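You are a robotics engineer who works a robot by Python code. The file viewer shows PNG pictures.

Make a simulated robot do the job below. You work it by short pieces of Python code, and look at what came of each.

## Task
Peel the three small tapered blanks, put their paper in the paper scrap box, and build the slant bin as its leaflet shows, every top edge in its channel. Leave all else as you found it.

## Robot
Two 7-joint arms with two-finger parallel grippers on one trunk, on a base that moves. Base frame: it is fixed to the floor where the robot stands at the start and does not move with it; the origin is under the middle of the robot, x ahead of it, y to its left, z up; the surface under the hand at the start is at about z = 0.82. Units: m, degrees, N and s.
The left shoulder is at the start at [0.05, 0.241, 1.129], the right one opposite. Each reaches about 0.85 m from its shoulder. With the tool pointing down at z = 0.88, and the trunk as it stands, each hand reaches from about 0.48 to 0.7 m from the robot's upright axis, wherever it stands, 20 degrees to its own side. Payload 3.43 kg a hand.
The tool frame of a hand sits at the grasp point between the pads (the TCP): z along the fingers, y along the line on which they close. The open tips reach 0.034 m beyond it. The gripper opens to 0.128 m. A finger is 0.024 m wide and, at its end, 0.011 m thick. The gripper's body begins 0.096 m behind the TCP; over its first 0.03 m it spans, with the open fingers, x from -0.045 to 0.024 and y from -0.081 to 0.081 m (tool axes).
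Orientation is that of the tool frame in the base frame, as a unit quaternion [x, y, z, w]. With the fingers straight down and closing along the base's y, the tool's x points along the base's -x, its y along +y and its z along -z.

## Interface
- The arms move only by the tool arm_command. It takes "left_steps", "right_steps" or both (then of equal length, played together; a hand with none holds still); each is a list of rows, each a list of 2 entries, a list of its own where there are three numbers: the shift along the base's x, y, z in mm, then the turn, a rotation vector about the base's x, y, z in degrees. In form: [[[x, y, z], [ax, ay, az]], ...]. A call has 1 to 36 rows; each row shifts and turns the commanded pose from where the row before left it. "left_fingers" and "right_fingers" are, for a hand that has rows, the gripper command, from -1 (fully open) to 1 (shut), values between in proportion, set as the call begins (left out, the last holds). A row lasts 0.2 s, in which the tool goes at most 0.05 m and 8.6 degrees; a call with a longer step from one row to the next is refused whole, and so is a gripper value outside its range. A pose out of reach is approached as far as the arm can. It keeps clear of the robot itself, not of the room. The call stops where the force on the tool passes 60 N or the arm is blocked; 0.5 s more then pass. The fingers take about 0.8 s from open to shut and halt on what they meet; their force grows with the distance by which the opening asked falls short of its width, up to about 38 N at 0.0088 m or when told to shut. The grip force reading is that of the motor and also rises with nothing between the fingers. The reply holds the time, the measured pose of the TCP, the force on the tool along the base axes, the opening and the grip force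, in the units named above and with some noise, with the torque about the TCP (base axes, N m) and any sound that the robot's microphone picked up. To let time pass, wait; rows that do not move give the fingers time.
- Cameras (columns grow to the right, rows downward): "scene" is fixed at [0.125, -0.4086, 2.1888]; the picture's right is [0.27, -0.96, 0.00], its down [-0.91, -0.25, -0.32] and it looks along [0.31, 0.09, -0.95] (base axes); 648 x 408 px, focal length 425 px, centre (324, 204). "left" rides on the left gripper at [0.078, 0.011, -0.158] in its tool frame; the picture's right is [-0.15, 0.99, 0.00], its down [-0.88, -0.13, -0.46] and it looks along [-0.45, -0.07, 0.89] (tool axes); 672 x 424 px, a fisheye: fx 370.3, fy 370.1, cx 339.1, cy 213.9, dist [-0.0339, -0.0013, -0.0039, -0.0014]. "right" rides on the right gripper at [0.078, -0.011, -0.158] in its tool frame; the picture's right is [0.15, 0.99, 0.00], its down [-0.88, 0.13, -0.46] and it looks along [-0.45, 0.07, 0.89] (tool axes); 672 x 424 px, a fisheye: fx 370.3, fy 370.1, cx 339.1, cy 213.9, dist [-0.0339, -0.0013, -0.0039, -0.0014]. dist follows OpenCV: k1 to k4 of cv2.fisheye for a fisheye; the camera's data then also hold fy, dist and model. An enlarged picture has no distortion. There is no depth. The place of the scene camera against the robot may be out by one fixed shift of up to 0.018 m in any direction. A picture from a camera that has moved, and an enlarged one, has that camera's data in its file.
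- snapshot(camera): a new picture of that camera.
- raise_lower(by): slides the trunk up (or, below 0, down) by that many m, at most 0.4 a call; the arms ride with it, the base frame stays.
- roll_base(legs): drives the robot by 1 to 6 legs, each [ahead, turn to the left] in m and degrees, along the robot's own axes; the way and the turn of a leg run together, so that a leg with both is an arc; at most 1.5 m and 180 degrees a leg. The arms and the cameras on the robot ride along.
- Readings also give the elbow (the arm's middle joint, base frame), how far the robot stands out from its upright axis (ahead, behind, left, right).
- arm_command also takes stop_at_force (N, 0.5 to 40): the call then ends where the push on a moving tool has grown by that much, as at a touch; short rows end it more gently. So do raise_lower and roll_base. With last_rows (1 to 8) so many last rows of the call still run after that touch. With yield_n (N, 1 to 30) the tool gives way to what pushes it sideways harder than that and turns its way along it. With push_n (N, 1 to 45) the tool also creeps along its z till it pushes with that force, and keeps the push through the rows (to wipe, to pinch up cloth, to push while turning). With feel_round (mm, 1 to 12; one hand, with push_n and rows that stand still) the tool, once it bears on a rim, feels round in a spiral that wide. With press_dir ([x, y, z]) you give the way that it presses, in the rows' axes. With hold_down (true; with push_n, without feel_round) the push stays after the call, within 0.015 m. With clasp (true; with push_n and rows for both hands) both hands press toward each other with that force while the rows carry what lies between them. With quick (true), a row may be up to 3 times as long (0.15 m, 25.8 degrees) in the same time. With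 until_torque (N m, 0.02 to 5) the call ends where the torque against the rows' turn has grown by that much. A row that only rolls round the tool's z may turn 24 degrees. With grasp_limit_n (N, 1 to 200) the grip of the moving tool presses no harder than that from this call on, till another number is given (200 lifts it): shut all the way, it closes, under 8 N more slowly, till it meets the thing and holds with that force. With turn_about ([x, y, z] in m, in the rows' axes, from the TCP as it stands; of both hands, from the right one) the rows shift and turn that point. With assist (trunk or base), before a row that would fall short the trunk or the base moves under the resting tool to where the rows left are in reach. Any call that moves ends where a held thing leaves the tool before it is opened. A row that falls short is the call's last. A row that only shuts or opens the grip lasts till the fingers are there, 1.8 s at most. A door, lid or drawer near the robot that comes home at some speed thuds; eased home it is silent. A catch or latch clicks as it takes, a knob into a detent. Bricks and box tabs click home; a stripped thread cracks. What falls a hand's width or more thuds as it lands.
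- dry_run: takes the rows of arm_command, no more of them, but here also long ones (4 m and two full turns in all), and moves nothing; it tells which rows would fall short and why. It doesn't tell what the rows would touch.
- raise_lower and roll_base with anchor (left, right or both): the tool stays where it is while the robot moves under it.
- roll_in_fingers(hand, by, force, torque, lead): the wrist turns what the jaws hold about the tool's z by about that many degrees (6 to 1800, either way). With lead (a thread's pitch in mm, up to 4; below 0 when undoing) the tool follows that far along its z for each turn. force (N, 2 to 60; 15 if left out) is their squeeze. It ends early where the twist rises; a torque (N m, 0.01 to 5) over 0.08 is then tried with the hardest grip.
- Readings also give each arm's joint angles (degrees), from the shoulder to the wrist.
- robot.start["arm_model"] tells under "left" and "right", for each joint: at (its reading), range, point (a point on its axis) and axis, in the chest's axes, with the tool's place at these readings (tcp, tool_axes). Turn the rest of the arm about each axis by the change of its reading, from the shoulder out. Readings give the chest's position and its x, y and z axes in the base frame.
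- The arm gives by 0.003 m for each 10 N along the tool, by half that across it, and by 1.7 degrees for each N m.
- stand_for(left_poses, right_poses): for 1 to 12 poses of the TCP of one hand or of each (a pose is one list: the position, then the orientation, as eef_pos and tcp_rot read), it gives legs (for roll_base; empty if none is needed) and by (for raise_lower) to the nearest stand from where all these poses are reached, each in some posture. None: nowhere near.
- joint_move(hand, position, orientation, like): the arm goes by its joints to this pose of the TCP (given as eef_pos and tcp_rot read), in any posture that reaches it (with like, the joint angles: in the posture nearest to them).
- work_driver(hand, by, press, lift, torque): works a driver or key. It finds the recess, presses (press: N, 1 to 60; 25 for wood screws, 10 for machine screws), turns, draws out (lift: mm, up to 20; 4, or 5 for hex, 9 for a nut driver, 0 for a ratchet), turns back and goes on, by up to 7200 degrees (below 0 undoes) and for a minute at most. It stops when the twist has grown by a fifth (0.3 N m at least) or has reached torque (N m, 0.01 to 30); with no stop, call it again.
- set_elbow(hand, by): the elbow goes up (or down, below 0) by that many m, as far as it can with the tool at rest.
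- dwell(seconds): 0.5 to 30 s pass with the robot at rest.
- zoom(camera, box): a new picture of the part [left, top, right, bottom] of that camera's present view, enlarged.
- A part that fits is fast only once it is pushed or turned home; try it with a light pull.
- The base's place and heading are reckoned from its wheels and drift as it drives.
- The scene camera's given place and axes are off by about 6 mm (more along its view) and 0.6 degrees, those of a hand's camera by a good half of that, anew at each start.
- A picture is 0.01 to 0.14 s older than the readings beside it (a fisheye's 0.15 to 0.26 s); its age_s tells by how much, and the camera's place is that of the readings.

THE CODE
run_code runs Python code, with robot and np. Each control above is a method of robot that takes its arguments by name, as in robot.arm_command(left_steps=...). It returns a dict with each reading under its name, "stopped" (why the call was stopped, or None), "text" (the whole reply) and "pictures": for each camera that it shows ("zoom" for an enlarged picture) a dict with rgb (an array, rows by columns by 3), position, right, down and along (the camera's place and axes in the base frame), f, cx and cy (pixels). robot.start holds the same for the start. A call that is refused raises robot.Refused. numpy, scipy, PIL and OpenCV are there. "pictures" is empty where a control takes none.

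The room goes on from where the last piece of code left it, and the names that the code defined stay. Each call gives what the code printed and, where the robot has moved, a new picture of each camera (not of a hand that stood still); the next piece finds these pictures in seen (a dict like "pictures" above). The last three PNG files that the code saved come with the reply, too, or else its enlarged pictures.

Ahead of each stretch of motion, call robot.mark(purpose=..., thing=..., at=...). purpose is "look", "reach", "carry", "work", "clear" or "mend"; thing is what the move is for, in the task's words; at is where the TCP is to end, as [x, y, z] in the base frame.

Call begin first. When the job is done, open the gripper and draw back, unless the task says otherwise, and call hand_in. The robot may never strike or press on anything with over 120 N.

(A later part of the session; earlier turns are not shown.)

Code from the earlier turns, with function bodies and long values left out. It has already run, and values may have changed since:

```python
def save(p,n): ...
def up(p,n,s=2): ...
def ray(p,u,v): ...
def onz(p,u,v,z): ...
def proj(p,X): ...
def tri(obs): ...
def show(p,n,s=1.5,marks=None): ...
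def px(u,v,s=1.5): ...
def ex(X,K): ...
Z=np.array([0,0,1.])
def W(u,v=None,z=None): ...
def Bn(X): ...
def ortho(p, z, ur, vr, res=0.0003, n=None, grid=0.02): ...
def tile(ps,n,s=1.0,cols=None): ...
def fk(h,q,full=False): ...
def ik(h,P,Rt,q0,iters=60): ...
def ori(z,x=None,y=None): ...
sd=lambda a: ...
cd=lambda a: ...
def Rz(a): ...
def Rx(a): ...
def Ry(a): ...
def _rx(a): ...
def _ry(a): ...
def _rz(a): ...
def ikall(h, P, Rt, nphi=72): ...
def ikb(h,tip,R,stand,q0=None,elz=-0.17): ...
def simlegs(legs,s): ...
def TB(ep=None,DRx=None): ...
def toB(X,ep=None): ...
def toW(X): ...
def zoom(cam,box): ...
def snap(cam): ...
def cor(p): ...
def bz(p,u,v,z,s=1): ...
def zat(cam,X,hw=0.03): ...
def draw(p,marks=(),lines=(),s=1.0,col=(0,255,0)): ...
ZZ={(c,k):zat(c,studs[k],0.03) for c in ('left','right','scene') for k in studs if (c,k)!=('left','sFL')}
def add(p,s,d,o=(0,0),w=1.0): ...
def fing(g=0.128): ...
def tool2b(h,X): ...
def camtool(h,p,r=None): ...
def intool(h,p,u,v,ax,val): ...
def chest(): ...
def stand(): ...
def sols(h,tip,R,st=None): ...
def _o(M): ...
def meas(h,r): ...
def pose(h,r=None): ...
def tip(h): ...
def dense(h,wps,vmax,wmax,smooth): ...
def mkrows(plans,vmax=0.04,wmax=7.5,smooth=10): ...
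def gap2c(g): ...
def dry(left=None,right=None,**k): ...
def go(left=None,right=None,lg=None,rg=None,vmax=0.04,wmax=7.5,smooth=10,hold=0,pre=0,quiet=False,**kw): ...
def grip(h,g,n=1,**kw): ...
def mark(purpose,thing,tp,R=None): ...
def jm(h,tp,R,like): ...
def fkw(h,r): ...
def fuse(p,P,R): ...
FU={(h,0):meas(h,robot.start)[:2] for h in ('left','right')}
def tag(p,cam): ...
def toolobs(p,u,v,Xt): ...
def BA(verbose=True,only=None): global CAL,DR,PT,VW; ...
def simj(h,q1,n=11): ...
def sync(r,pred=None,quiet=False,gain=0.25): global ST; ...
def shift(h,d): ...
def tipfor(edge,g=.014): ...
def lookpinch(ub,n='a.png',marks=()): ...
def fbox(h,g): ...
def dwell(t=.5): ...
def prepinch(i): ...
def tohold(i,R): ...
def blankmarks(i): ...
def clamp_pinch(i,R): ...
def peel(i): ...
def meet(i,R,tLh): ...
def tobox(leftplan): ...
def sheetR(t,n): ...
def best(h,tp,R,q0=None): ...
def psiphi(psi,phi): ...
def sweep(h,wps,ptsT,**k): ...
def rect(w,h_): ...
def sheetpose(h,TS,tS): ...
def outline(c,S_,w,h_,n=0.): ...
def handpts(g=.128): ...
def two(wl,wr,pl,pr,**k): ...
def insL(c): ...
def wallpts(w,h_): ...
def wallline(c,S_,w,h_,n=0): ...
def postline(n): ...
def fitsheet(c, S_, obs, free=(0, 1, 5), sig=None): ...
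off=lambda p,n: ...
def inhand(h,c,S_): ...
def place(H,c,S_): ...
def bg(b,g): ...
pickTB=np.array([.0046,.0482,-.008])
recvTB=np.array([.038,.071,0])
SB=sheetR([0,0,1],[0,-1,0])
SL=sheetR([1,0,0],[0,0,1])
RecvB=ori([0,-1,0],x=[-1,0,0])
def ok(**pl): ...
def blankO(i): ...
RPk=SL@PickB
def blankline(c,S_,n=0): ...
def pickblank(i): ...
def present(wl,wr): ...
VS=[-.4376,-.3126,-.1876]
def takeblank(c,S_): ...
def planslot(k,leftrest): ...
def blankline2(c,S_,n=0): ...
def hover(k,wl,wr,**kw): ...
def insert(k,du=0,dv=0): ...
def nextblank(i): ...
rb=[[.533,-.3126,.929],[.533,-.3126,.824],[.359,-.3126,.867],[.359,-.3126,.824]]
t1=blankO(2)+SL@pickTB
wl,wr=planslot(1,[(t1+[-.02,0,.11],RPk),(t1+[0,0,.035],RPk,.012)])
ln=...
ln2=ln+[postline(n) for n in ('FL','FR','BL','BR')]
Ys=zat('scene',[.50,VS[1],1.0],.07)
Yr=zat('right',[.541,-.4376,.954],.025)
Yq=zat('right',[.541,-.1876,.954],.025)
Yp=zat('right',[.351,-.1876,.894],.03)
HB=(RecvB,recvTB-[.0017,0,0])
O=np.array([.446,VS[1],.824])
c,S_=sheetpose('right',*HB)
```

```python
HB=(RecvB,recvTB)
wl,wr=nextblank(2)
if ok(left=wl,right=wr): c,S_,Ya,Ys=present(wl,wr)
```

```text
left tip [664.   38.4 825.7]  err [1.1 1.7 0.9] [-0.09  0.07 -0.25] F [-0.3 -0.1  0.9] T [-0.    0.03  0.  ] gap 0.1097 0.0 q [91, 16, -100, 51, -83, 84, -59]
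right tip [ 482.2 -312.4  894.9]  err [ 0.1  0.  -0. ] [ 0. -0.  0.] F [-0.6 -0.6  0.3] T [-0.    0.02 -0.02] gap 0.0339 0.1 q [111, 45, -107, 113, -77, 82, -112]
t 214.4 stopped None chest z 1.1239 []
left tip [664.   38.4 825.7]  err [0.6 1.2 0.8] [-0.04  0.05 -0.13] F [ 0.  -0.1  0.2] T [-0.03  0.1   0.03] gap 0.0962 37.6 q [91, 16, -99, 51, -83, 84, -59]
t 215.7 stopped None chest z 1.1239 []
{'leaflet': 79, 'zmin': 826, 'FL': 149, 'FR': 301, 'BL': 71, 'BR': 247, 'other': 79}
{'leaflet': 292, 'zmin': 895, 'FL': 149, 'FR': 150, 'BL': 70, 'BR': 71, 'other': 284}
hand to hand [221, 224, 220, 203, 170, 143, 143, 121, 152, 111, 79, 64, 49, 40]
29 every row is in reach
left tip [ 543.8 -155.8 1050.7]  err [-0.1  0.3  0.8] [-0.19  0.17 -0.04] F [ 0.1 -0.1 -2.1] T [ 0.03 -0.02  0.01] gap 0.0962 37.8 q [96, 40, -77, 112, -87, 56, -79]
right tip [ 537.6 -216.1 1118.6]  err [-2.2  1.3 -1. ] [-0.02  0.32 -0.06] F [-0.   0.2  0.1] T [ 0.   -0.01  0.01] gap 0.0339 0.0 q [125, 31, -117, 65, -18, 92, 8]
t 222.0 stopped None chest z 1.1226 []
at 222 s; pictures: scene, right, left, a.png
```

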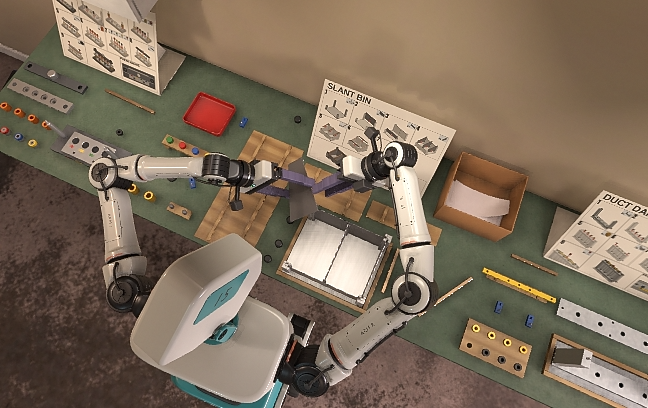

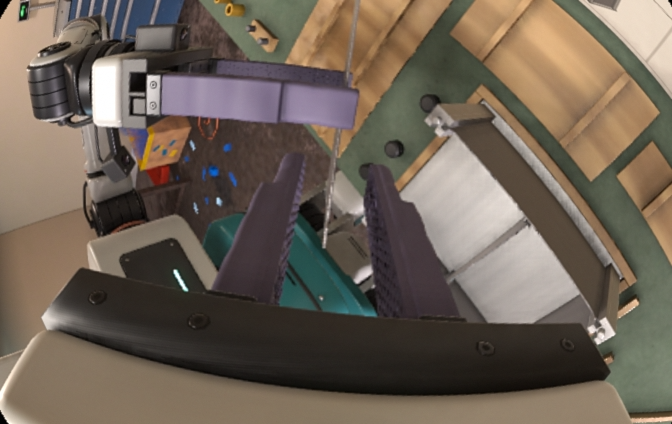

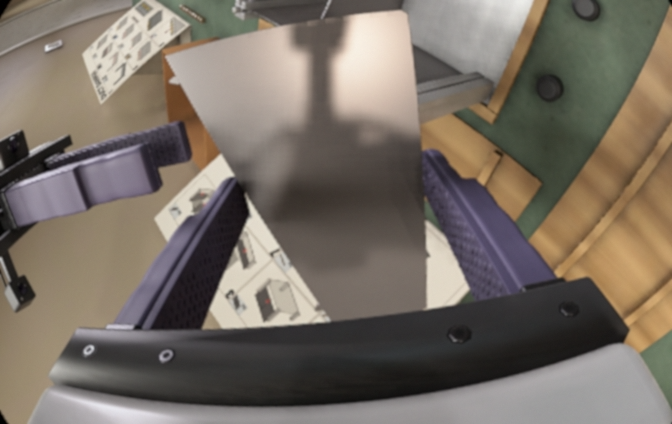

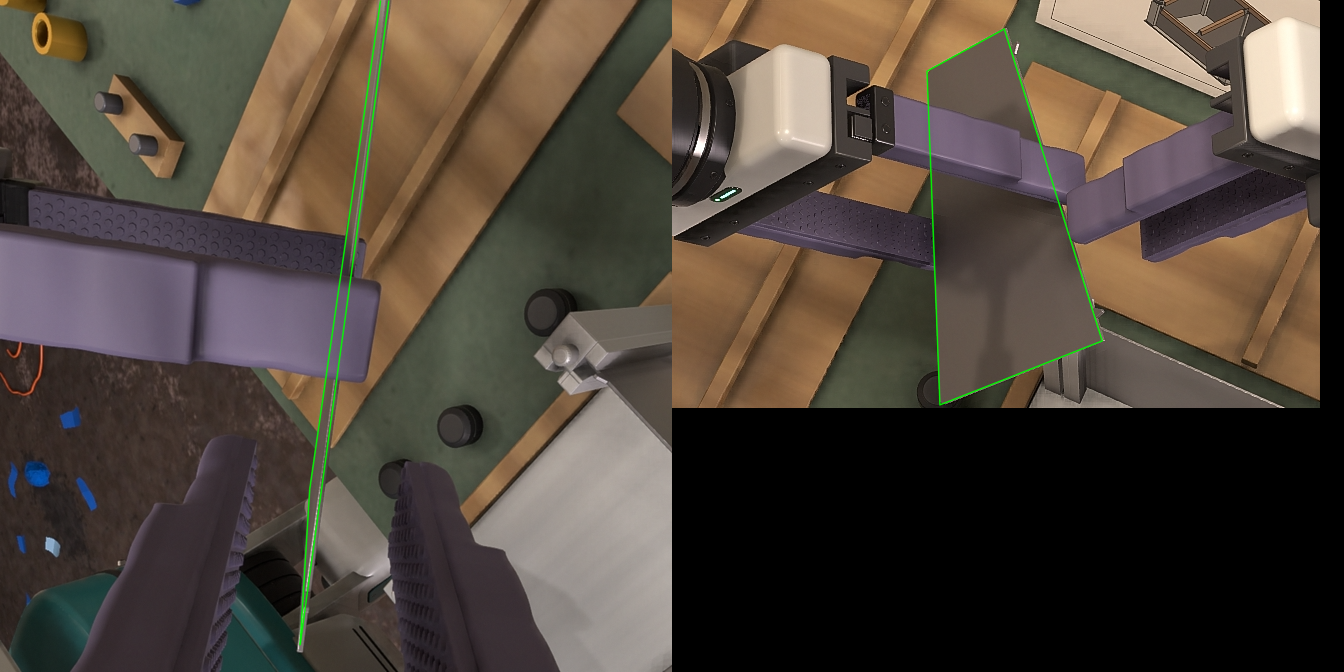

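```python
takeblank(c,S_)
Rside=ori([0,-cd(22),-sd(22)],x=Z);tside=np.array([.45,.03,1.04])
print(best('left',tside,Rside).round(0))
wl,wr=planslot(2,[([.48,-.02,1.10],ori([.15,-.8,-.55],x=[-.6,-.5,.6])),(tside,Rside)])
good=ok(left=wl,right=wr)
```

```text
right tip [ 518.5 -180.  1073.1]  err [-0.9 -1.  -0. ] [-0.03  0.17 -0.12] F [-0.6  1.2  0.3] T [ 0.    0.   -0.01] gap 0.0339 0.0 q [123, 32, -116, 76, -20, 81, 10]
t 223.2 stopped None chest z 1.1226 []
left tip [ 543.8 -155.8 1050.7]  err [ 0.4 -0.4  0.8] [0.01 0.15 0.02] F [-0.1 -0.4 -1.7] T [0.07 0.08 0.02] gap 0.0962 37.6 q [96, 40, -77, 112, -87, 57, -79]
right tip [ 518.5 -180.  1073.1]  err [-0.6 -0.5 -0.3] [-0.01  0.08 -0.05] F [ 0.3 -0.   0. ] T [-0.03 -0.05  0.04] gap 0.0012 38.1 q [123, 31, -116, 76, -20, 81, 10]
t 224.0 stopped None chest z 1.1226 []
left tip [ 543.8 -155.8 1050.7]  err [-0.5  0.1  0.5] [ 0.14 -0.23  0.02] F [ 0.2 -0.2 -1. ] T [-0.02  0.03 -0.02] gap 0.11 0.1 q [96, 40, -77, 112, -87, 57, -79]
t 224.9 stopped None chest z 1.1226 []
[ 44.  69. -30. 107. -41.  76. -62.   0.   1.  -0.  37.]
{'leaflet': 231, 'zmin': 963, 'FL': 61, 'FR': 224, 'BL': 1, 'BR': 152, 'other': 2}
{'leaflet': 307, 'zmin': 1004, 'FL': 200, 'FR': 363, 'BL': 72, 'BR': 270, 'other': 34}
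hand to hand [17, 16, 43, 64, 65, 65, 79, 109, 115, 131, 155, 183, 196, 185]
26 every row is in reach
at 225 s; pictures: scene, right, left
```

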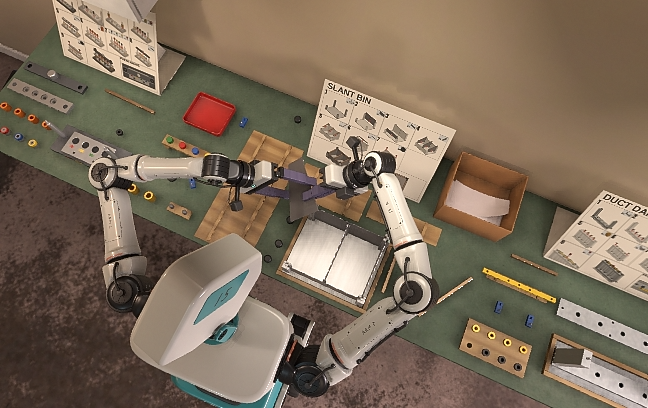

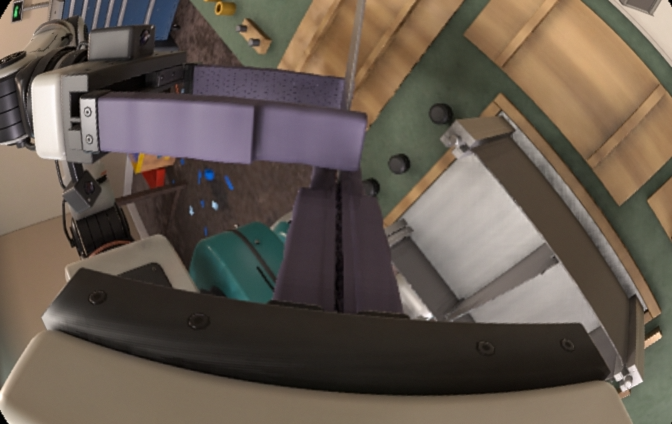

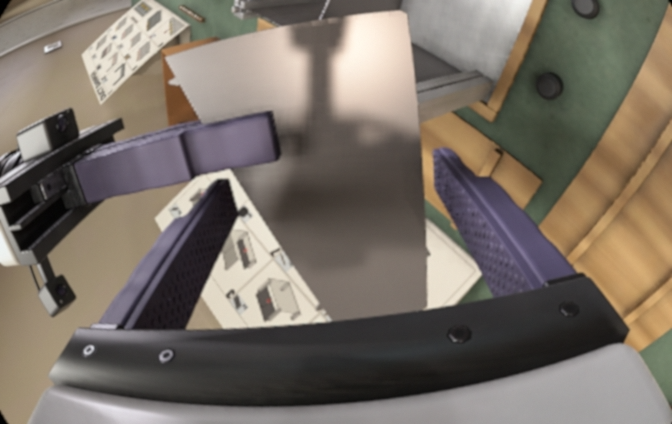

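```python
O=np.array([.446,VS[2],.824]);wr[-1]=(*place(HB,O+[0,0,.143],SB),.015)
mark('carry','third tapered blank',*place(HB,O,SB))
r=go(left=wl,right=wr,hold=2)
c,S_=sheetpose('right',*HB);ln=[blankline2(c,S_)]+[postline(n) for n in ('FL','FR','BL','BR')]
Ya=zat('left',[.535,VS[2],.965],.025);Yb=zat('left',[.357,VS[2],.96],.07);Yt=zat('scene',[.357,VS[2],.94],.035)
tile([draw(Ya,lines=ln),draw(Yb,lines=ln)],'a.png');tile([draw(Yt,lines=ln)],'b.png')
```

```text
left tip [ 450.    29.8 1039.9]  err [ 0.1 -0.9  0. ] [ 0.26 -0.23 -0.14] F [-0.3  0.6 -0.1] T [-0.02 -0.02  0.02] gap 0.11 0.0 q [76, 77, -71, 107, -28, 68, -74]
right tip [ 484.2 -187.6 1037.9]  err [ 0.5 -0.1 -0.2] [ 0.   -0.31  0.26] F [ 0.2 -0.5 -1.8] T [ 0.02 -0.04 -0.04] gap 0.0011 38.2 q [121, 21, -96, 93, -62, 94, -106]
t 230.6 stopped None chest z 1.1241 []
at 231 s; pictures: scene, right, left, a.png, b.png
```

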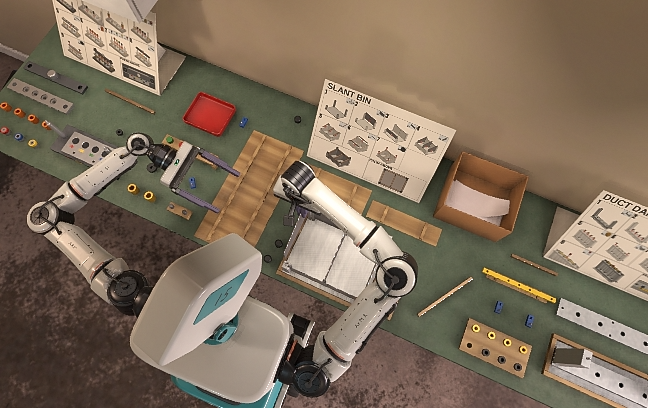

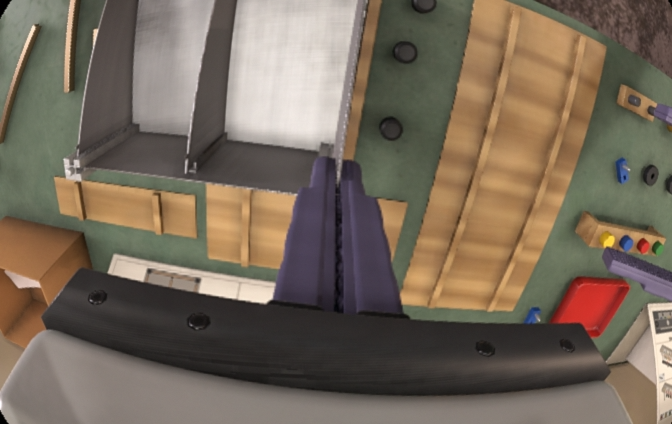

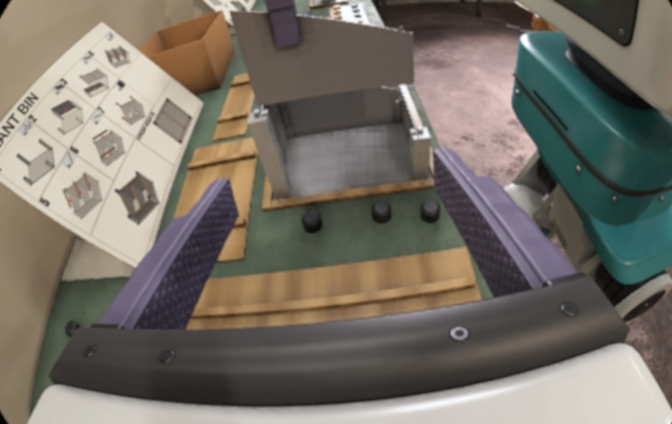

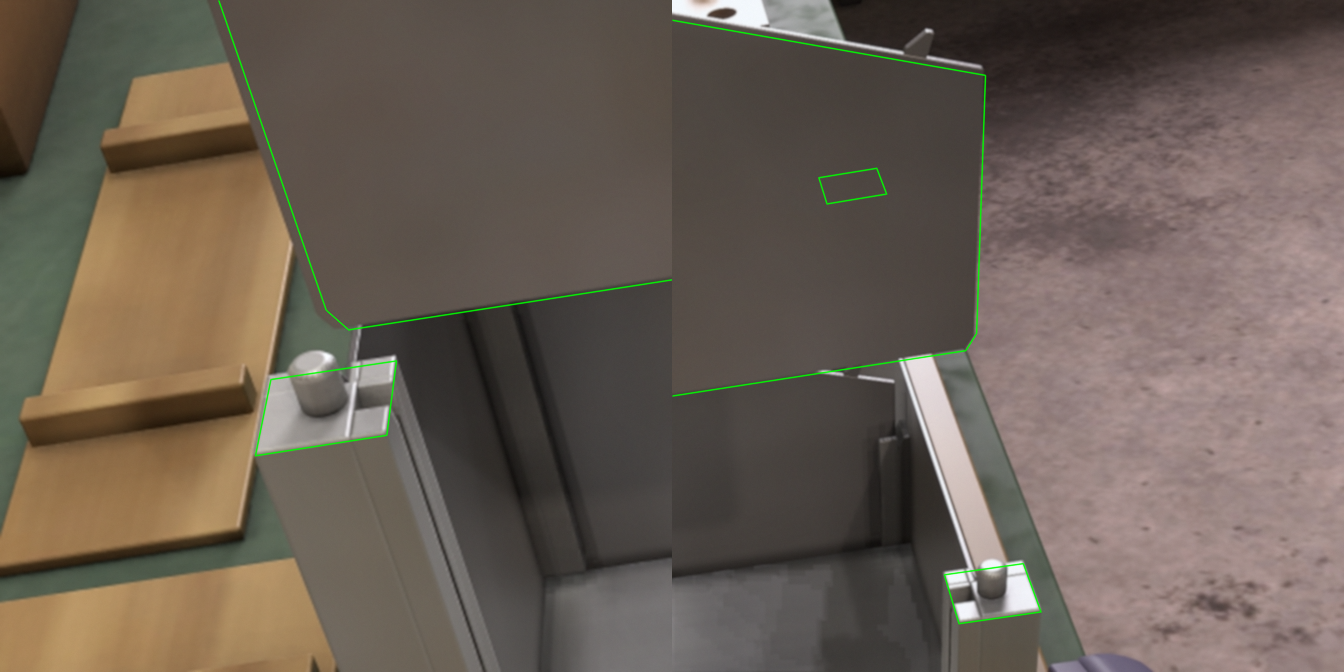

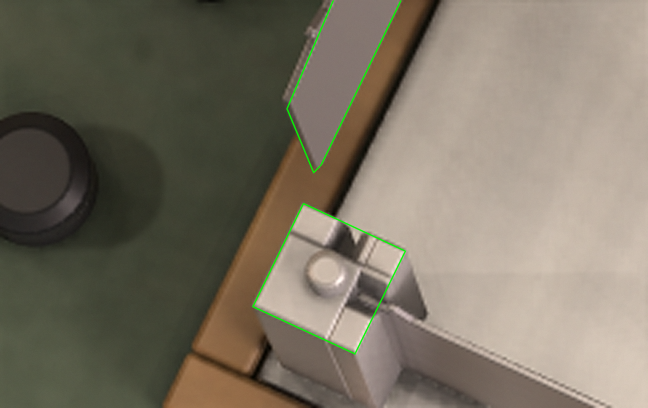

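```python
r=go(right=[place(HB,O+[-.001,0,.136],SB),place(HB,O+[-.001,0,-.006],SB)],vmax=.012,smooth=3,stop_at_force=8)
c,S_=sheetpose('right',*HB);print('bottom z',c[2])
ln=[blankline2(O,SB)]
Ya=zat('left',[.446,VS[2],.90],.11);Ys=zat('scene',[.46,-.56,.83],.115)
tile([draw(Ya,lines=ln)],'a.png');tile([draw(Ys,s=2)],'b.png')
```

```text
right tip [ 483.1 -188.1  892.9]  err [ 0.2 -0.6  3.9] [0.08 0.12 0.14] F [-0.1 -0.2  0.4] T [-0.06 -0.12 -0.03] gap 0.0011 38.4 q [108, 23, -104, 103, -75, 80, -101]
t 237.4 stopped stopped in row 13 (right hand): the force on the tool changed by as much as was asked; the commanded pose now lies on the row's line, as far along as the tool got chest z 1.124 ["stopped in row 13 (right hand): the force on the tool changed by as much as was asked; the commanded pose now lies on the row's line, as far along as the tool got"]
bottom z 0.822006331258224
at 237 s; pictures: scene, right, a.png, b.png
```

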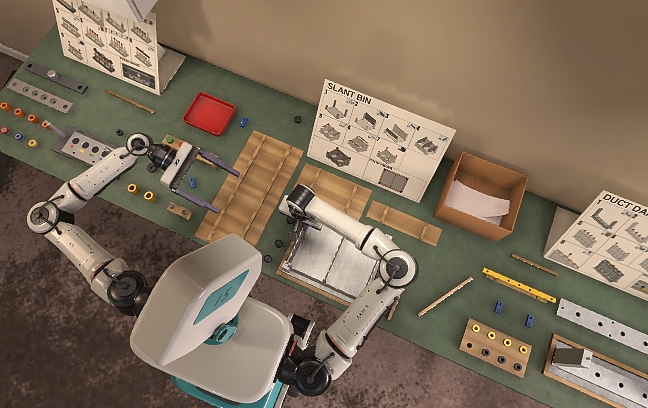

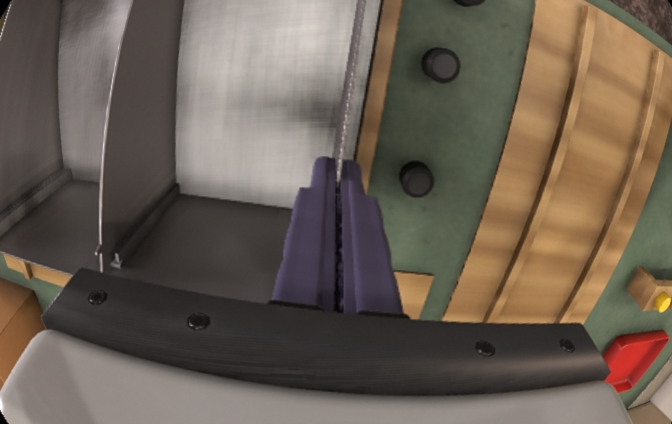

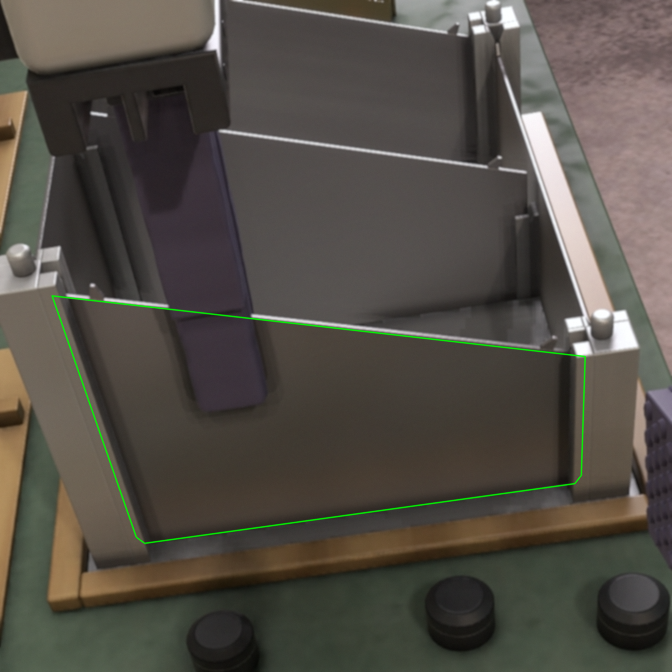

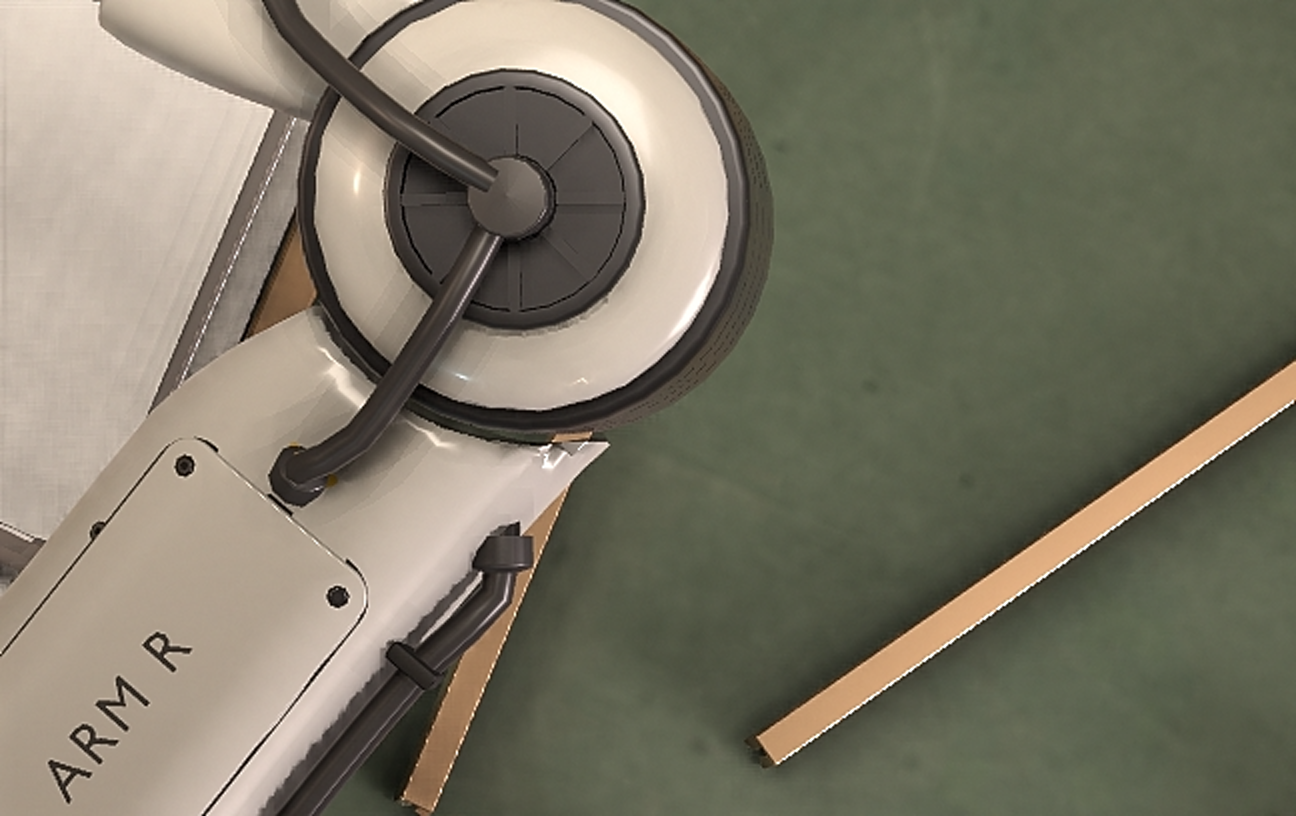

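```python
K=zoom('scene',[365,235,490,325]);Lp=ZZ['left','sFR'];Lp['ep']=1;Lp['view']=('left',7.1);fuse(Lp,*FU['left',7.1])
print(tri([(cor(Lp),102,416),(cor(K),*px(307,773,2))]),tri([(cor(Lp),138,413),(cor(K),*px(285,765,2))]))
print('bottom on table',[bz(Lp,205,421,z) for z in (.817,.819,.821)])
for z in (.8325,):
    for n,l in dict(S1=[(377,122),(397,129),(252,524),(230,517)],S2=[(453,365),(475,374),(307,773),(285,765)],L1=[(1044,378),(1059,398),(574,737),(557,716)]).items():
        P4=np.array([bz(K,*a,z,2) for a in l]);e0=P4[:2].mean(0);e1=P4[2:].mean(0);print(n,e0,e1,'len',np.linalg.norm(e0-e1).round(1),'w',np.linalg.norm(P4[0]-P4[1]).round(1),'ang',np.degrees(np.arctan2(*(e0-e1)[1::-1])).round(2))
Yp=zat('left',[.52,VS[2],.943],.016);Yq=zat('left',[.37,VS[2],.893],.016)
def onv(p,u,v,val,ax=1,s=1):
    o,d=ray(cor(p),*px(u,v,s));return ((o+d*(val-o[ax])/d[ax])*1000).round(1)
tile([draw(Yp,lines=ln),draw(Yq,lines=ln)],'a.png',s=.75)
```

```text
(array([ 0.3371, -0.5445,  0.8342]), [0.2, 0.2]) (array([ 0.3369, -0.5369,  0.8337]), [0.2, 0.2])
bottom on table [array([ 336. , -539.1,  817. ]), array([ 336.5, -537.3,  819. ]), array([ 336.9, -535.4,  821. ])]
S1 [ 558.5  -488.15  832.5 ] [ 406.95 -492.6   832.5 ] len 151.6 w 7.5 ang 1.68
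S2 [ 488.15 -544.6   832.5 ] [ 337.15 -540.9   832.5 ] len 151.0 w 8.2 ang -1.4
L1 [ 567.95 -735.5   832.5 ] [ 388.45 -619.8   832.5 ] len 213.6 w 8.3 ang -32.8
at 237 s; pictures: a.png
```

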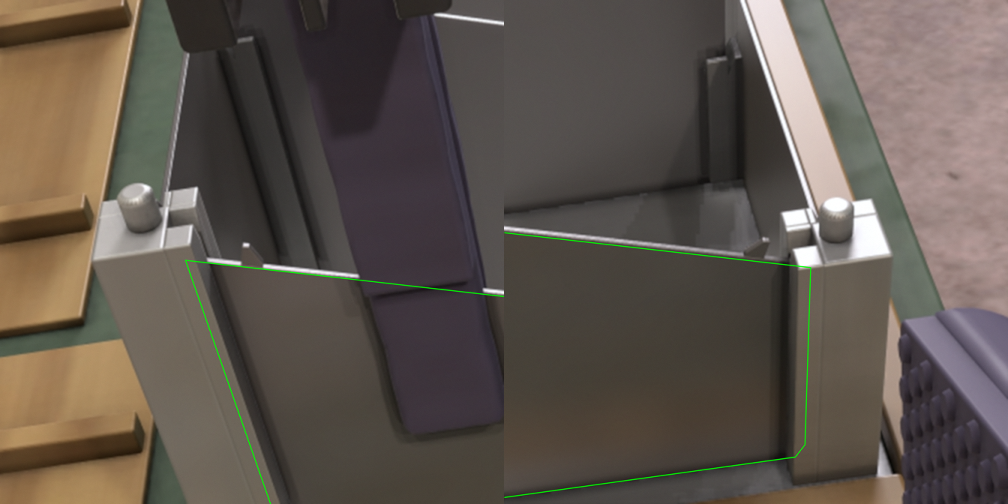

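```python
print('upper pip',[onv(Yp,*a,VS[2]+.0008,s=.75) for a in [(241,266),(243,248),(251,249),(264,269)]])
print('lower pip',[onv(Yq,a[0]-504,a[1],VS[2]+.0008,s=.75) for a in [(744,256),(761,242),(768,241),(766,260)]])
print('edge',[onv(Yp,*a,VS[2]+.0008,s=.75) for a in [(215,264),(350,278)]],[onv(Yq,a[0]-504,a[1],VS[2]+.0008,s=.75) for a in [(510,231),(730,256)]])
SL_=np.degrees(np.arctan(57.7/178.5));print(SL_)
def chanR(ang,lean):  # tool leaning with the wrist toward the channel's +end
    d=np.array([cd(ang),sd(ang),0]);return ori(-d*sd(lean)-Z*cd(lean),x=-d)
for n,c,a in (('S1',[.4828,-.4904,.825],1.68),('S2',[.4127,-.5427,.825],-1.4)):
    print(n,best('right',c,chanR(a,SL_)).round(0))
for v in VS: print(best('right',[.446,v,.91],ori([0,0,-1],x=[-1,0,0])).round(0))
```

```text
upper pip [array([ 523.3, -186.8,  940.8]), array([ 521.6, -186.8,  945.3]), array([ 519.9, -186.8,  944.7]), array([ 518.5, -186.8,  939.1])]
lower pip [array([ 372.8, -186.8,  893.1]), array([ 368.8, -186.8,  896.5]), array([ 367.1, -186.8,  896.5]), array([ 367.5, -186.8,  891. ])]
edge [array([ 528.8, -186.8,  942.3]), array([ 500.1, -186.8,  933.4])] [array([ 427.2, -186.8,  910.2]), array([ 376.1, -186.8,  893.7])]
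17.913390051088744
S1 [ 105.   57. -119.   91.  -73.   89. -149.    0.   -0.    0.   23.]
S2 [ 107.   75. -117.  104.  -79.   93. -148.    0.   -1.    0.   22.]
[ 111.   70. -102.  122.  -80.   93. -126.    0.   -1.    0.   22.]
[ 108.   48.  -99.  121.  -78.   88. -106.    0.   -0.    0.   23.]
[ 115.   23. -107.  110.  -70.   77.  -96.    0.   -0.    0.   34.]
at 237 s; pictures: none, as the robot has not moved
```

```python
def chanS(ang): d=np.array([cd(ang),sd(ang),0]);return np.stack([d,np.cross(Z,d),Z],1)   # columns: along, across, up
def chanH(lean,off=0.,xs=-1):
    return ori([-sd(lean),0,-cd(lean)],x=[xs,0,0]),np.array([off,0,.8205+.012*abs(sd(lean))-.832])
def chanline(c,S_,L_):
    top=[c+S_@np.array([a*L_/2,b*.004,.002]) for a,b in ((1,1),(1,-1),(-1,-1),(-1,1),(1,1))]
    bot=[c+S_@np.array([a*L_/2,b*.004,-.013]) for a,b in ((1,1),(1,-1),(-1,-1),(-1,1),(1,1))]
    return [top,bot]
HC=chanH(-8);c1=np.array([.4828,-.4904,.832]);S1_=chanS(1.68)
a=tip('right');Rr=pose('right')[1]
mark('clear','third tapered blank',a+[0,0,.08],Rr)
r=grip('right',.017)
t1,R1=place(HC,c1,S1_)
wr=[(a+[0,0,.085],Rr),([.475,-.45,.99],R1),(t1+[-.004,-.006,.10],R1),(t1+[0,0,.028],R1,.028)]
sweep('right',wr+[(t1,R1)],handpts(.017))
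if ok(right=wr+[(t1,R1)]):
    mark('reach','first short channel',t1,R1)
    r=go(right=wr,hold=1)
    ln=chanline(c1,S1_,.1513)
    tile([draw(zat('right',c1+[-.04,0,0],.05),lines=ln),draw(zat('right',[.413,-.543,.832],.08),lines=chanline(np.array([.4127,-.5427,.832]),chanS(-1.4),.1513))],'a.png')
```

```text
right tip [ 483.1 -188.1  892.9]  err [0.  0.1 0. ] [ 0.   -0.01  0.  ] F [-0.1 -0.2 -0. ] T [ 0.02  0.   -0.02] gap 0.0172 0.1 q [108, 23, -104, 103, -75, 80, -101]
t 238.1 stopped None chest z 1.1241 []
{'leaflet': 253, 'zmin': 822, 'FL': 121, 'FR': 90, 'BL': 47, 'BR': 22, 'other': 137}
16 every row is in reach
right tip [ 482.9 -490.4  850.1]  err [ 0.1  0.1 -0.2] [ 0.02 -0.11 -0.09] F [-0.  -0.4  0.3] T [ 0.02 -0.05 -0.02] gap 0.0172 0.0 q [106, 79, -110, 121, -95, 79, -137]
t 241.7 stopped None chest z 1.1265 []
at 242 s; pictures: scene, right, a.png
```

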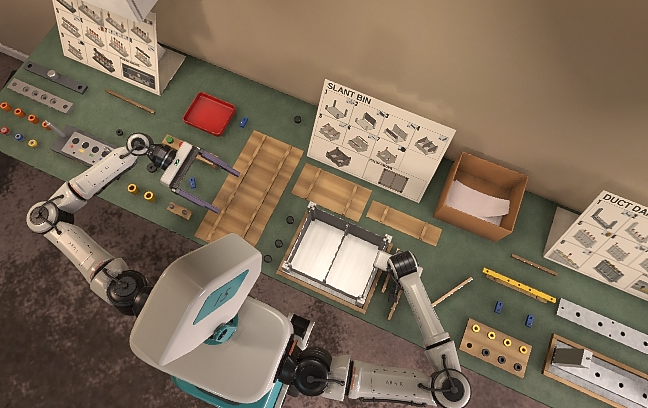

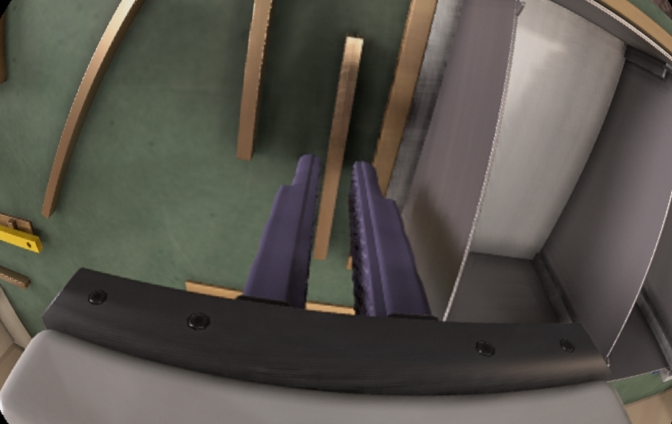

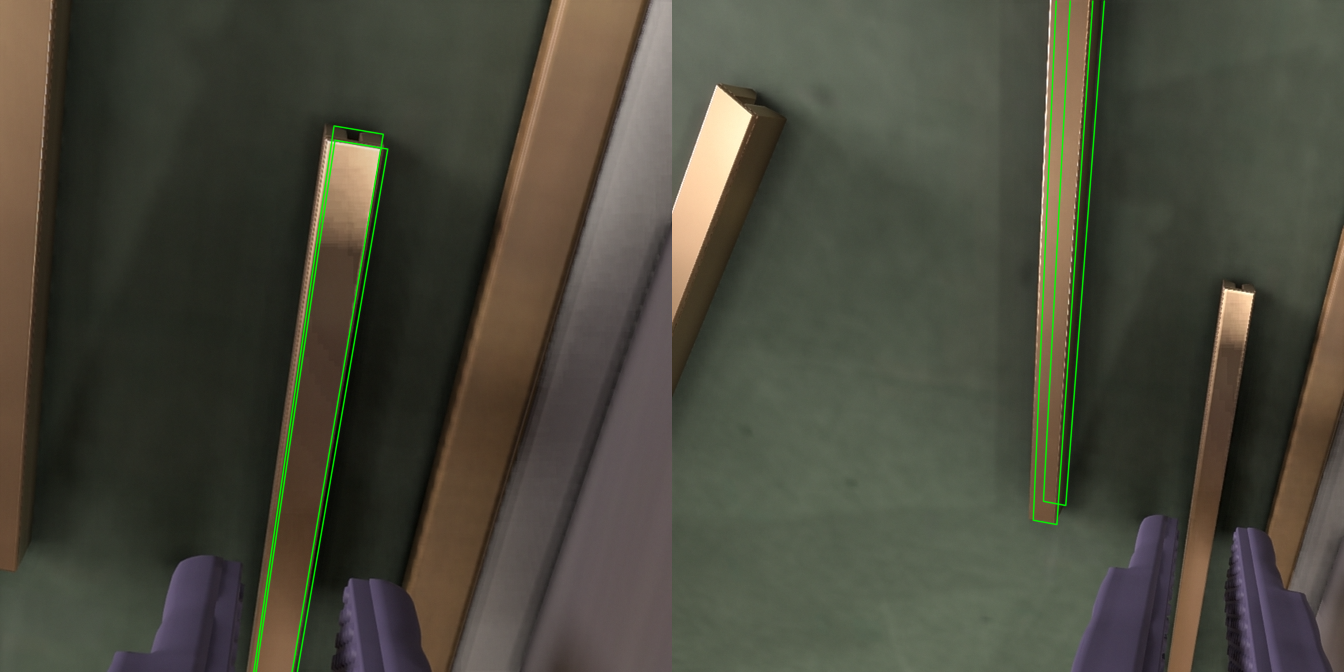

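```python
shift('right',[0,.8,0])
r=go(right=[(t1,R1)],vmax=.015,smooth=6)
r=grip('right',0)
SE=Ry(-SL_);print(SE[:,0])
def edgeO(k): return np.array([.44565,VS[k],.9161])
def above(k,h): return edgeO(k)+SE[:,2]*h
wr=[(t1+[0,-.004,.07],R1),([.47,-.475,.99],R1),place(HC,above(2,.065)+[0,-.06,0],SE),(*place(HC,above(2,.021),SE),.02)]
pc=np.vstack([(np.array([[a,0,-.013] for a in np.linspace(-.076,.076,9)])-HC[1])@HC[0],handpts(.008)])
sweep('right',wr,pc)
if ok(right=wr+[place(HC,above(2,0),SE)]):
    mark('carry','first short channel',*place(HC,above(2,0),SE))
    r=go(right=wr,hold=2)
def chanlook(k,h='right',Hh=None):
    c,S_=sheetpose(h,*(Hh or HC));ln=chanline(c,S_,.1513)+[[edgeO(k)+SE[:,0]*s*.0764 for s in (-1,1)]]
    return c,S_,ln
c,S_,ln=chanlook(2)
Ya=zat('left',edgeO(2)+[.065,0,.03],.028);Yb=zat('left',edgeO(2)+[-.07,0,-.012],.028);Yr=zat('right',edgeO(2)+[-.06,0,-.012],.035)
tile([draw(y,lines=ln,s=.66) for y in (Ya,Yb,Yr)],'a.png')
```

```text
right tip [ 482.6 -490.2  822.2]  err [-0.8  0.6  0.3] [ 0.01 -0.1  -0.09] F [ 0.3 -0.2  0.5] T [0.01 0.02 0.01] gap 0.0172 0.1 q [103, 78, -111, 120, -98, 75, -136]
t 242.8 stopped None chest z 1.1265 []
right tip [ 482.6 -490.2  822.2]  err [-0.8 -0.1  0.4] [-0.02 -0.01 -0.07] F [0.1 0.2 0.1] T [0.02 0.   0.03] gap 0.0082 38.0 q [103, 79, -111, 120, -98, 75, -136]
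t 243.6 stopped None chest z 1.1265 []
[0.9515 0.     0.3076]
{'leaflet': 176, 'zmin': 819, 'FL': 8, 'FR': 61, 'BL': 14, 'BR': 22, 'other': 140}
17 every row is in reach
right tip [ 442.1 -187.6  926.8]  err [-0.6 -0.1  0. ] [ 0.05 -0.12  0.09] F [ 0.1  0.  -0.6] T [ 0.02  0.02 -0.01] gap 0.0082 37.9 q [116, 21, -102, 132, -98, 82, -66]
t 247.3 stopped None chest z 1.1266 []
at 247 s; pictures: scene, right, a.png
```

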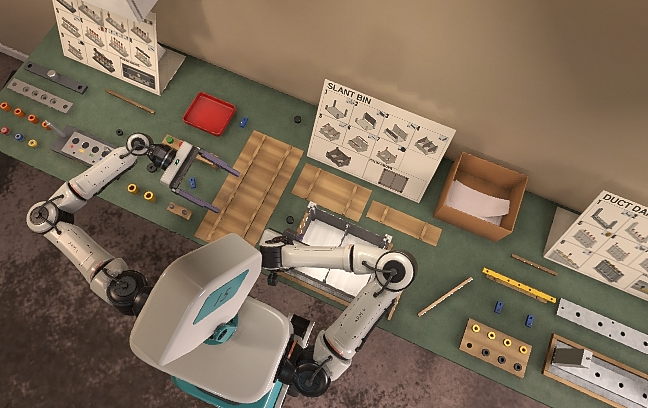

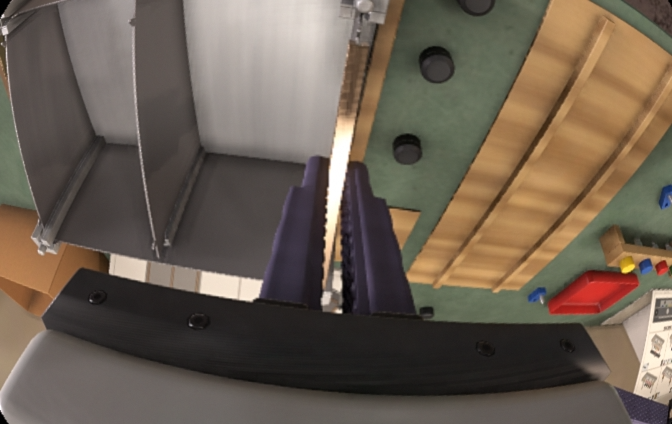

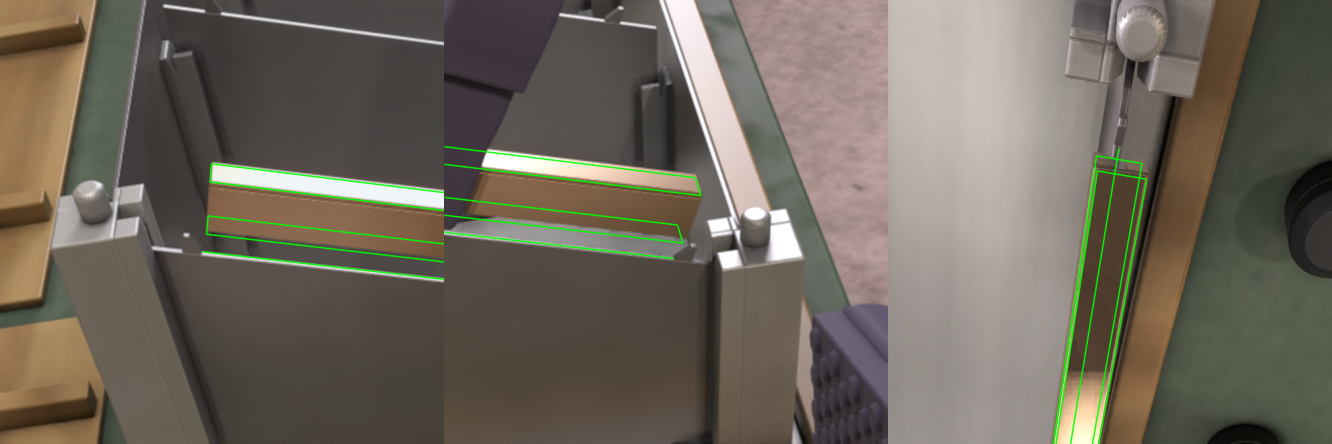

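```python
def seat(k,dl=0.,dv=0.,F=12,Hh=None):
    Hh=Hh or HC;d=SE[:,0]*dl+[0,dv,0]
    r=go(right=[place(Hh,above(k,.015)+d,SE),place(Hh,above(k,-.005)+d,SE)],vmax=.004,smooth=2,stop_at_force=F)
    c,S_=sheetpose('right',*Hh);print('height over seat',((c-edgeO(k))@SE*1000).round(1));return r
r=seat(2,dl=.0004)
def seatlook(k):
    ln=chanline(edgeO(k),SE,.1513)
    Ya=zat('left',edgeO(k)+[.065,0,.02],.028);Yb=zat('left',edgeO(k)+[-.07,0,-.022],.028)
    tile([draw(y,lines=ln,s=.75) for y in (Ya,Yb)],'a.png')
seatlook(2)
```

```text
right tip [ 450.3 -187.9  903. ]  err [-1.5 -1.2  3.4] [ 0.02 -0.15  0.12] F [-3.5 -1.5  7.4] T [-0.04  0.   -0.01] gap 0.0082 38.2 q [113, 20, -105, 131, -102, 81, -66]
t 249.1 stopped None chest z 1.1273 ['heard: snap']
height over seat [ 0.3 -0.3 -4.1]
at 249 s; pictures: scene, right, a.png
```

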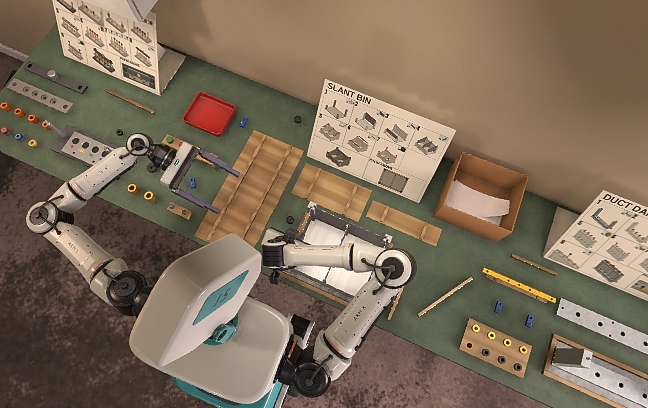

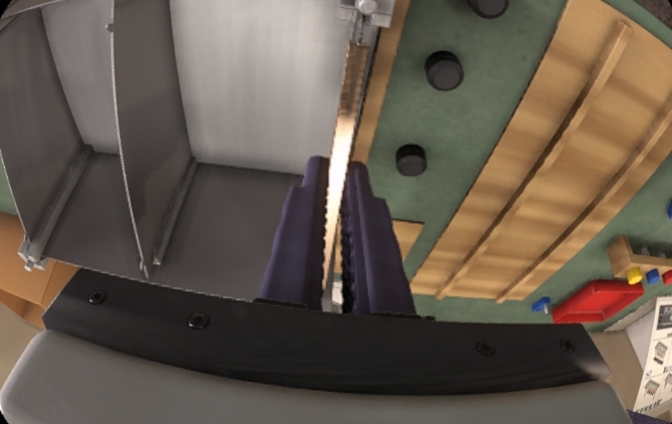

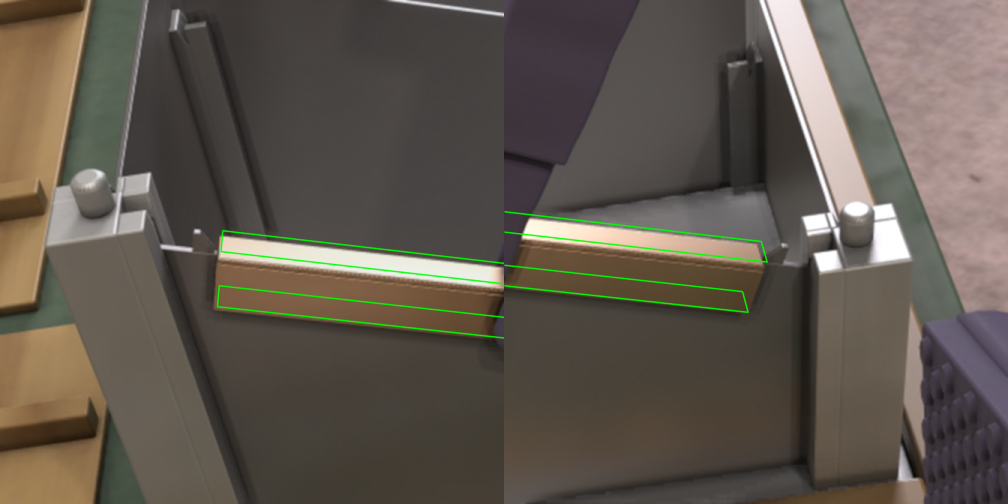

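```python
shift('right',[.4,.3,-.85])
a=tip('right');Rr=pose('right')[1]
mark('clear','first short channel',a+SE[:,2]*.06,Rr)
r=grip('right',.022)
HC=chanH(SL_,off=-.0015);c2_=np.array([.4127,-.5427,.832]);S2_=chanS(-1.4);t2,R2=place(HC,c2_,S2_)
wr=[(a+SE[:,2]*.065,Rr),([.42,-.50,.985],R2),(t2+[0,-.004,.09],R2),(t2+[0,0,.028],R2,.028)]
sweep('right',wr+[(t2,R2)],handpts(.022))
if ok(right=wr+[(t2,R2)]):
    mark('reach','second short channel',t2,R2)
    r=go(right=wr,hold=1)
    ln=chanline(c2_,S2_,.1513)
    Yr=zoom('right',[270,0,420,270])
    tile([draw(Yr,lines=ln),draw(zat('left',edgeO(2),.10),lines=chanline(edgeO(2),SE,.1513))],'a.png')
```

```text
right tip [ 450.7 -187.6  902.1]  err [-1.5 -1.   3.4] [ 0.01  0.   -0.02] F [-0.2 -0.  -0.1] T [-0.    0.01 -0.01] gap 0.0223 0.0 q [114, 20, -105, 131, -102, 81, -65]
t 250.7 stopped None chest z 1.1252 []
{'leaflet': 298, 'zmin': 824, 'FL': 81, 'FR': 88, 'BL': 80, 'BR': 37, 'other': 137}
17 every row is in reach
right tip [ 411.  -542.9  852. ]  err [-0.5 -1.1 -0.8] [0.09 0.13 0.18] F [-0.3  0.1  0.1] T [ 0.   -0.01  0.02] gap 0.0223 0.1 q [100, 77, -105, 105, -80, 100, -148]
t 254.3 stopped None chest z 1.1257 []
at 254 s; pictures: scene, right, a.png
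```

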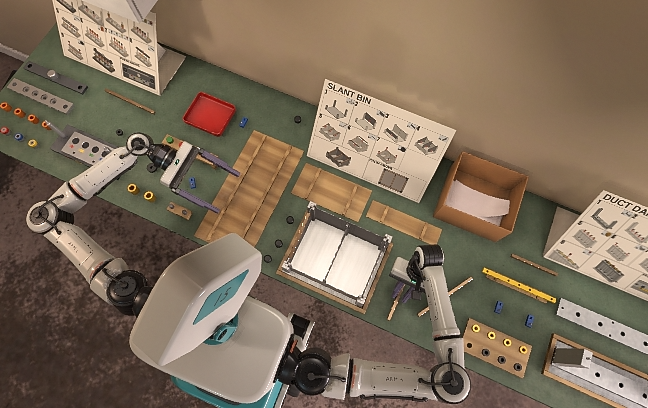

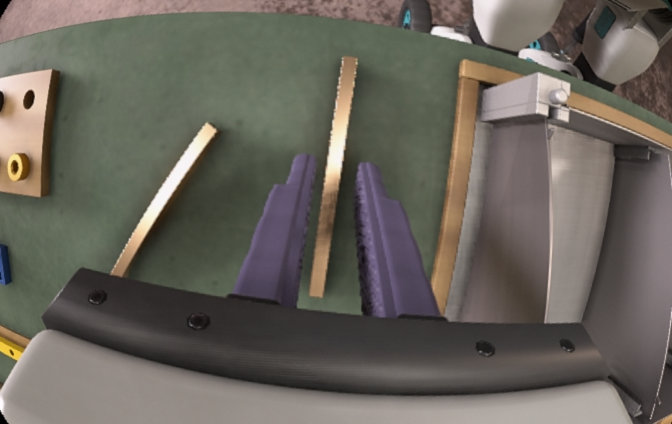

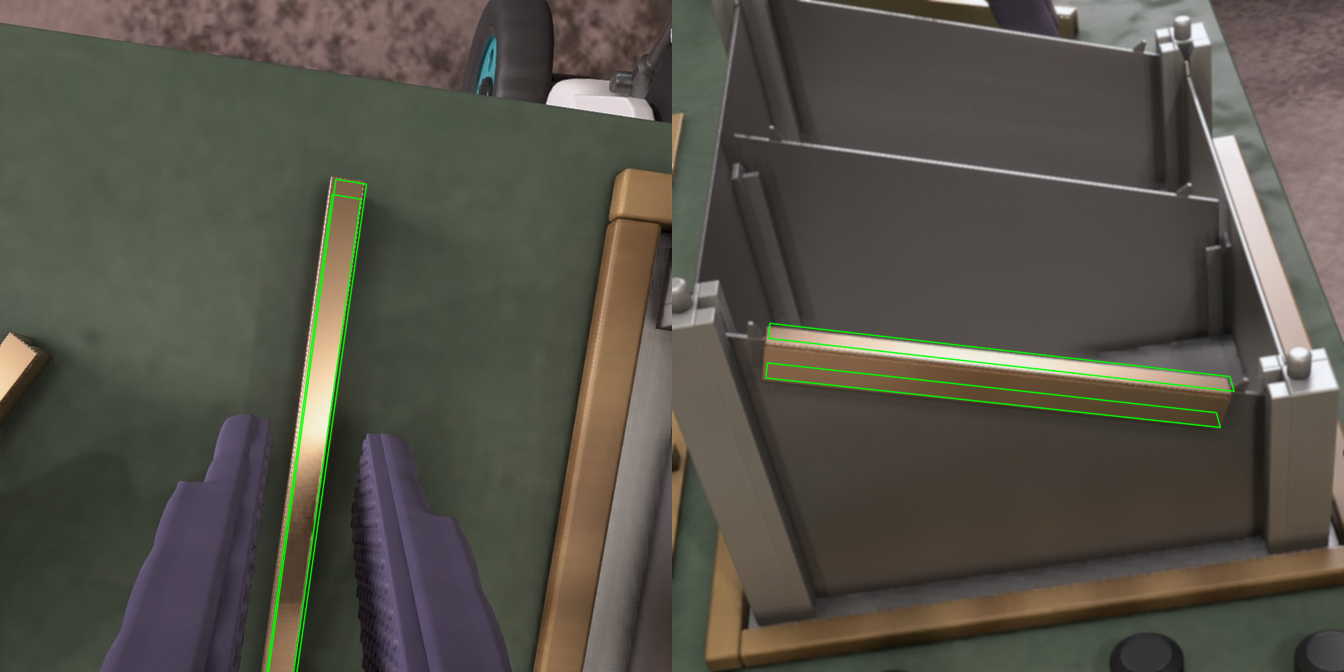

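```python
shift('right',[.5,.5,0])
r=go(right=[(t2,R2)],vmax=.015,smooth=6)
r=grip('right',0)
wr=[(t2+[0,0,.06],R2),([.43,-.51,.955],place(HC,above(0,.06),SE)[1]),place(HC,above(0,.055)+[0,-.01,0],SE),(*place(HC,above(0,.021),SE),.02)]
pc=np.vstack([(np.array([[a,0,-.013] for a in np.linspace(-.076,.076,9)])-HC[1])@HC[0],handpts(.008)])
sweep('right',wr,pc)
if ok(right=wr+[place(HC,above(0,0),SE)]):
    mark('carry','second short channel',*place(HC,above(0,0),SE))
    r=go(right=wr,hold=2)
    c,S_,ln=chanlook(0)
    Ya=zat('left',edgeO(0)+[.065,0,.03],.028);Yb=zat('left',edgeO(0)+[-.07,0,-.012],.028);Yr=zat('right',edgeO(0)+[-.06,0,-.012],.035)
    tile([draw(y,lines=ln,s=.66) for y in (Ya,Yb,Yr)],'a.png')
```

```text
right tip [ 410.9 -542.8  824.1]  err [-0.8 -0.5 -0.3] [0.12 0.19 0.22] F [ 0.2 -0.4  0. ] T [0.02 0.01 0.01] gap 0.0223 0.2 q [97, 76, -108, 105, -81, 95, -148]
t 255.4 stopped None chest z 1.1311 []
right tip [ 410.9 -542.8  824.1]  err [-0.6 -0.4 -0.3] [0.04 0.08 0.04] F [ 0.1 -0.3  0.2] T [-0.01 -0.04 -0.02] gap 0.0083 38.5 q [97, 76, -108, 105, -81, 95, -148]
t 256.2 stopped None chest z 1.1311 []
{'leaflet': 286, 'zmin': 819, 'FL': 229, 'FR': 8, 'BL': 190, 'BR': 15, 'other': 388}
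10 every row is in reach
right tip [ 440.2 -437.8  928.2]  err [-0.  -0.9  0.2] [ 0.05 -0.03 -0.24] F [ 0.2 -0.3 -0.6] T [0.   0.04 0.  ] gap 0.0083 38.0 q [107, 72, -96, 123, -80, 96, -125]
t 258.7 stopped None chest z 1.1337 []
at 259 s; pictures: scene, right, a.png
```

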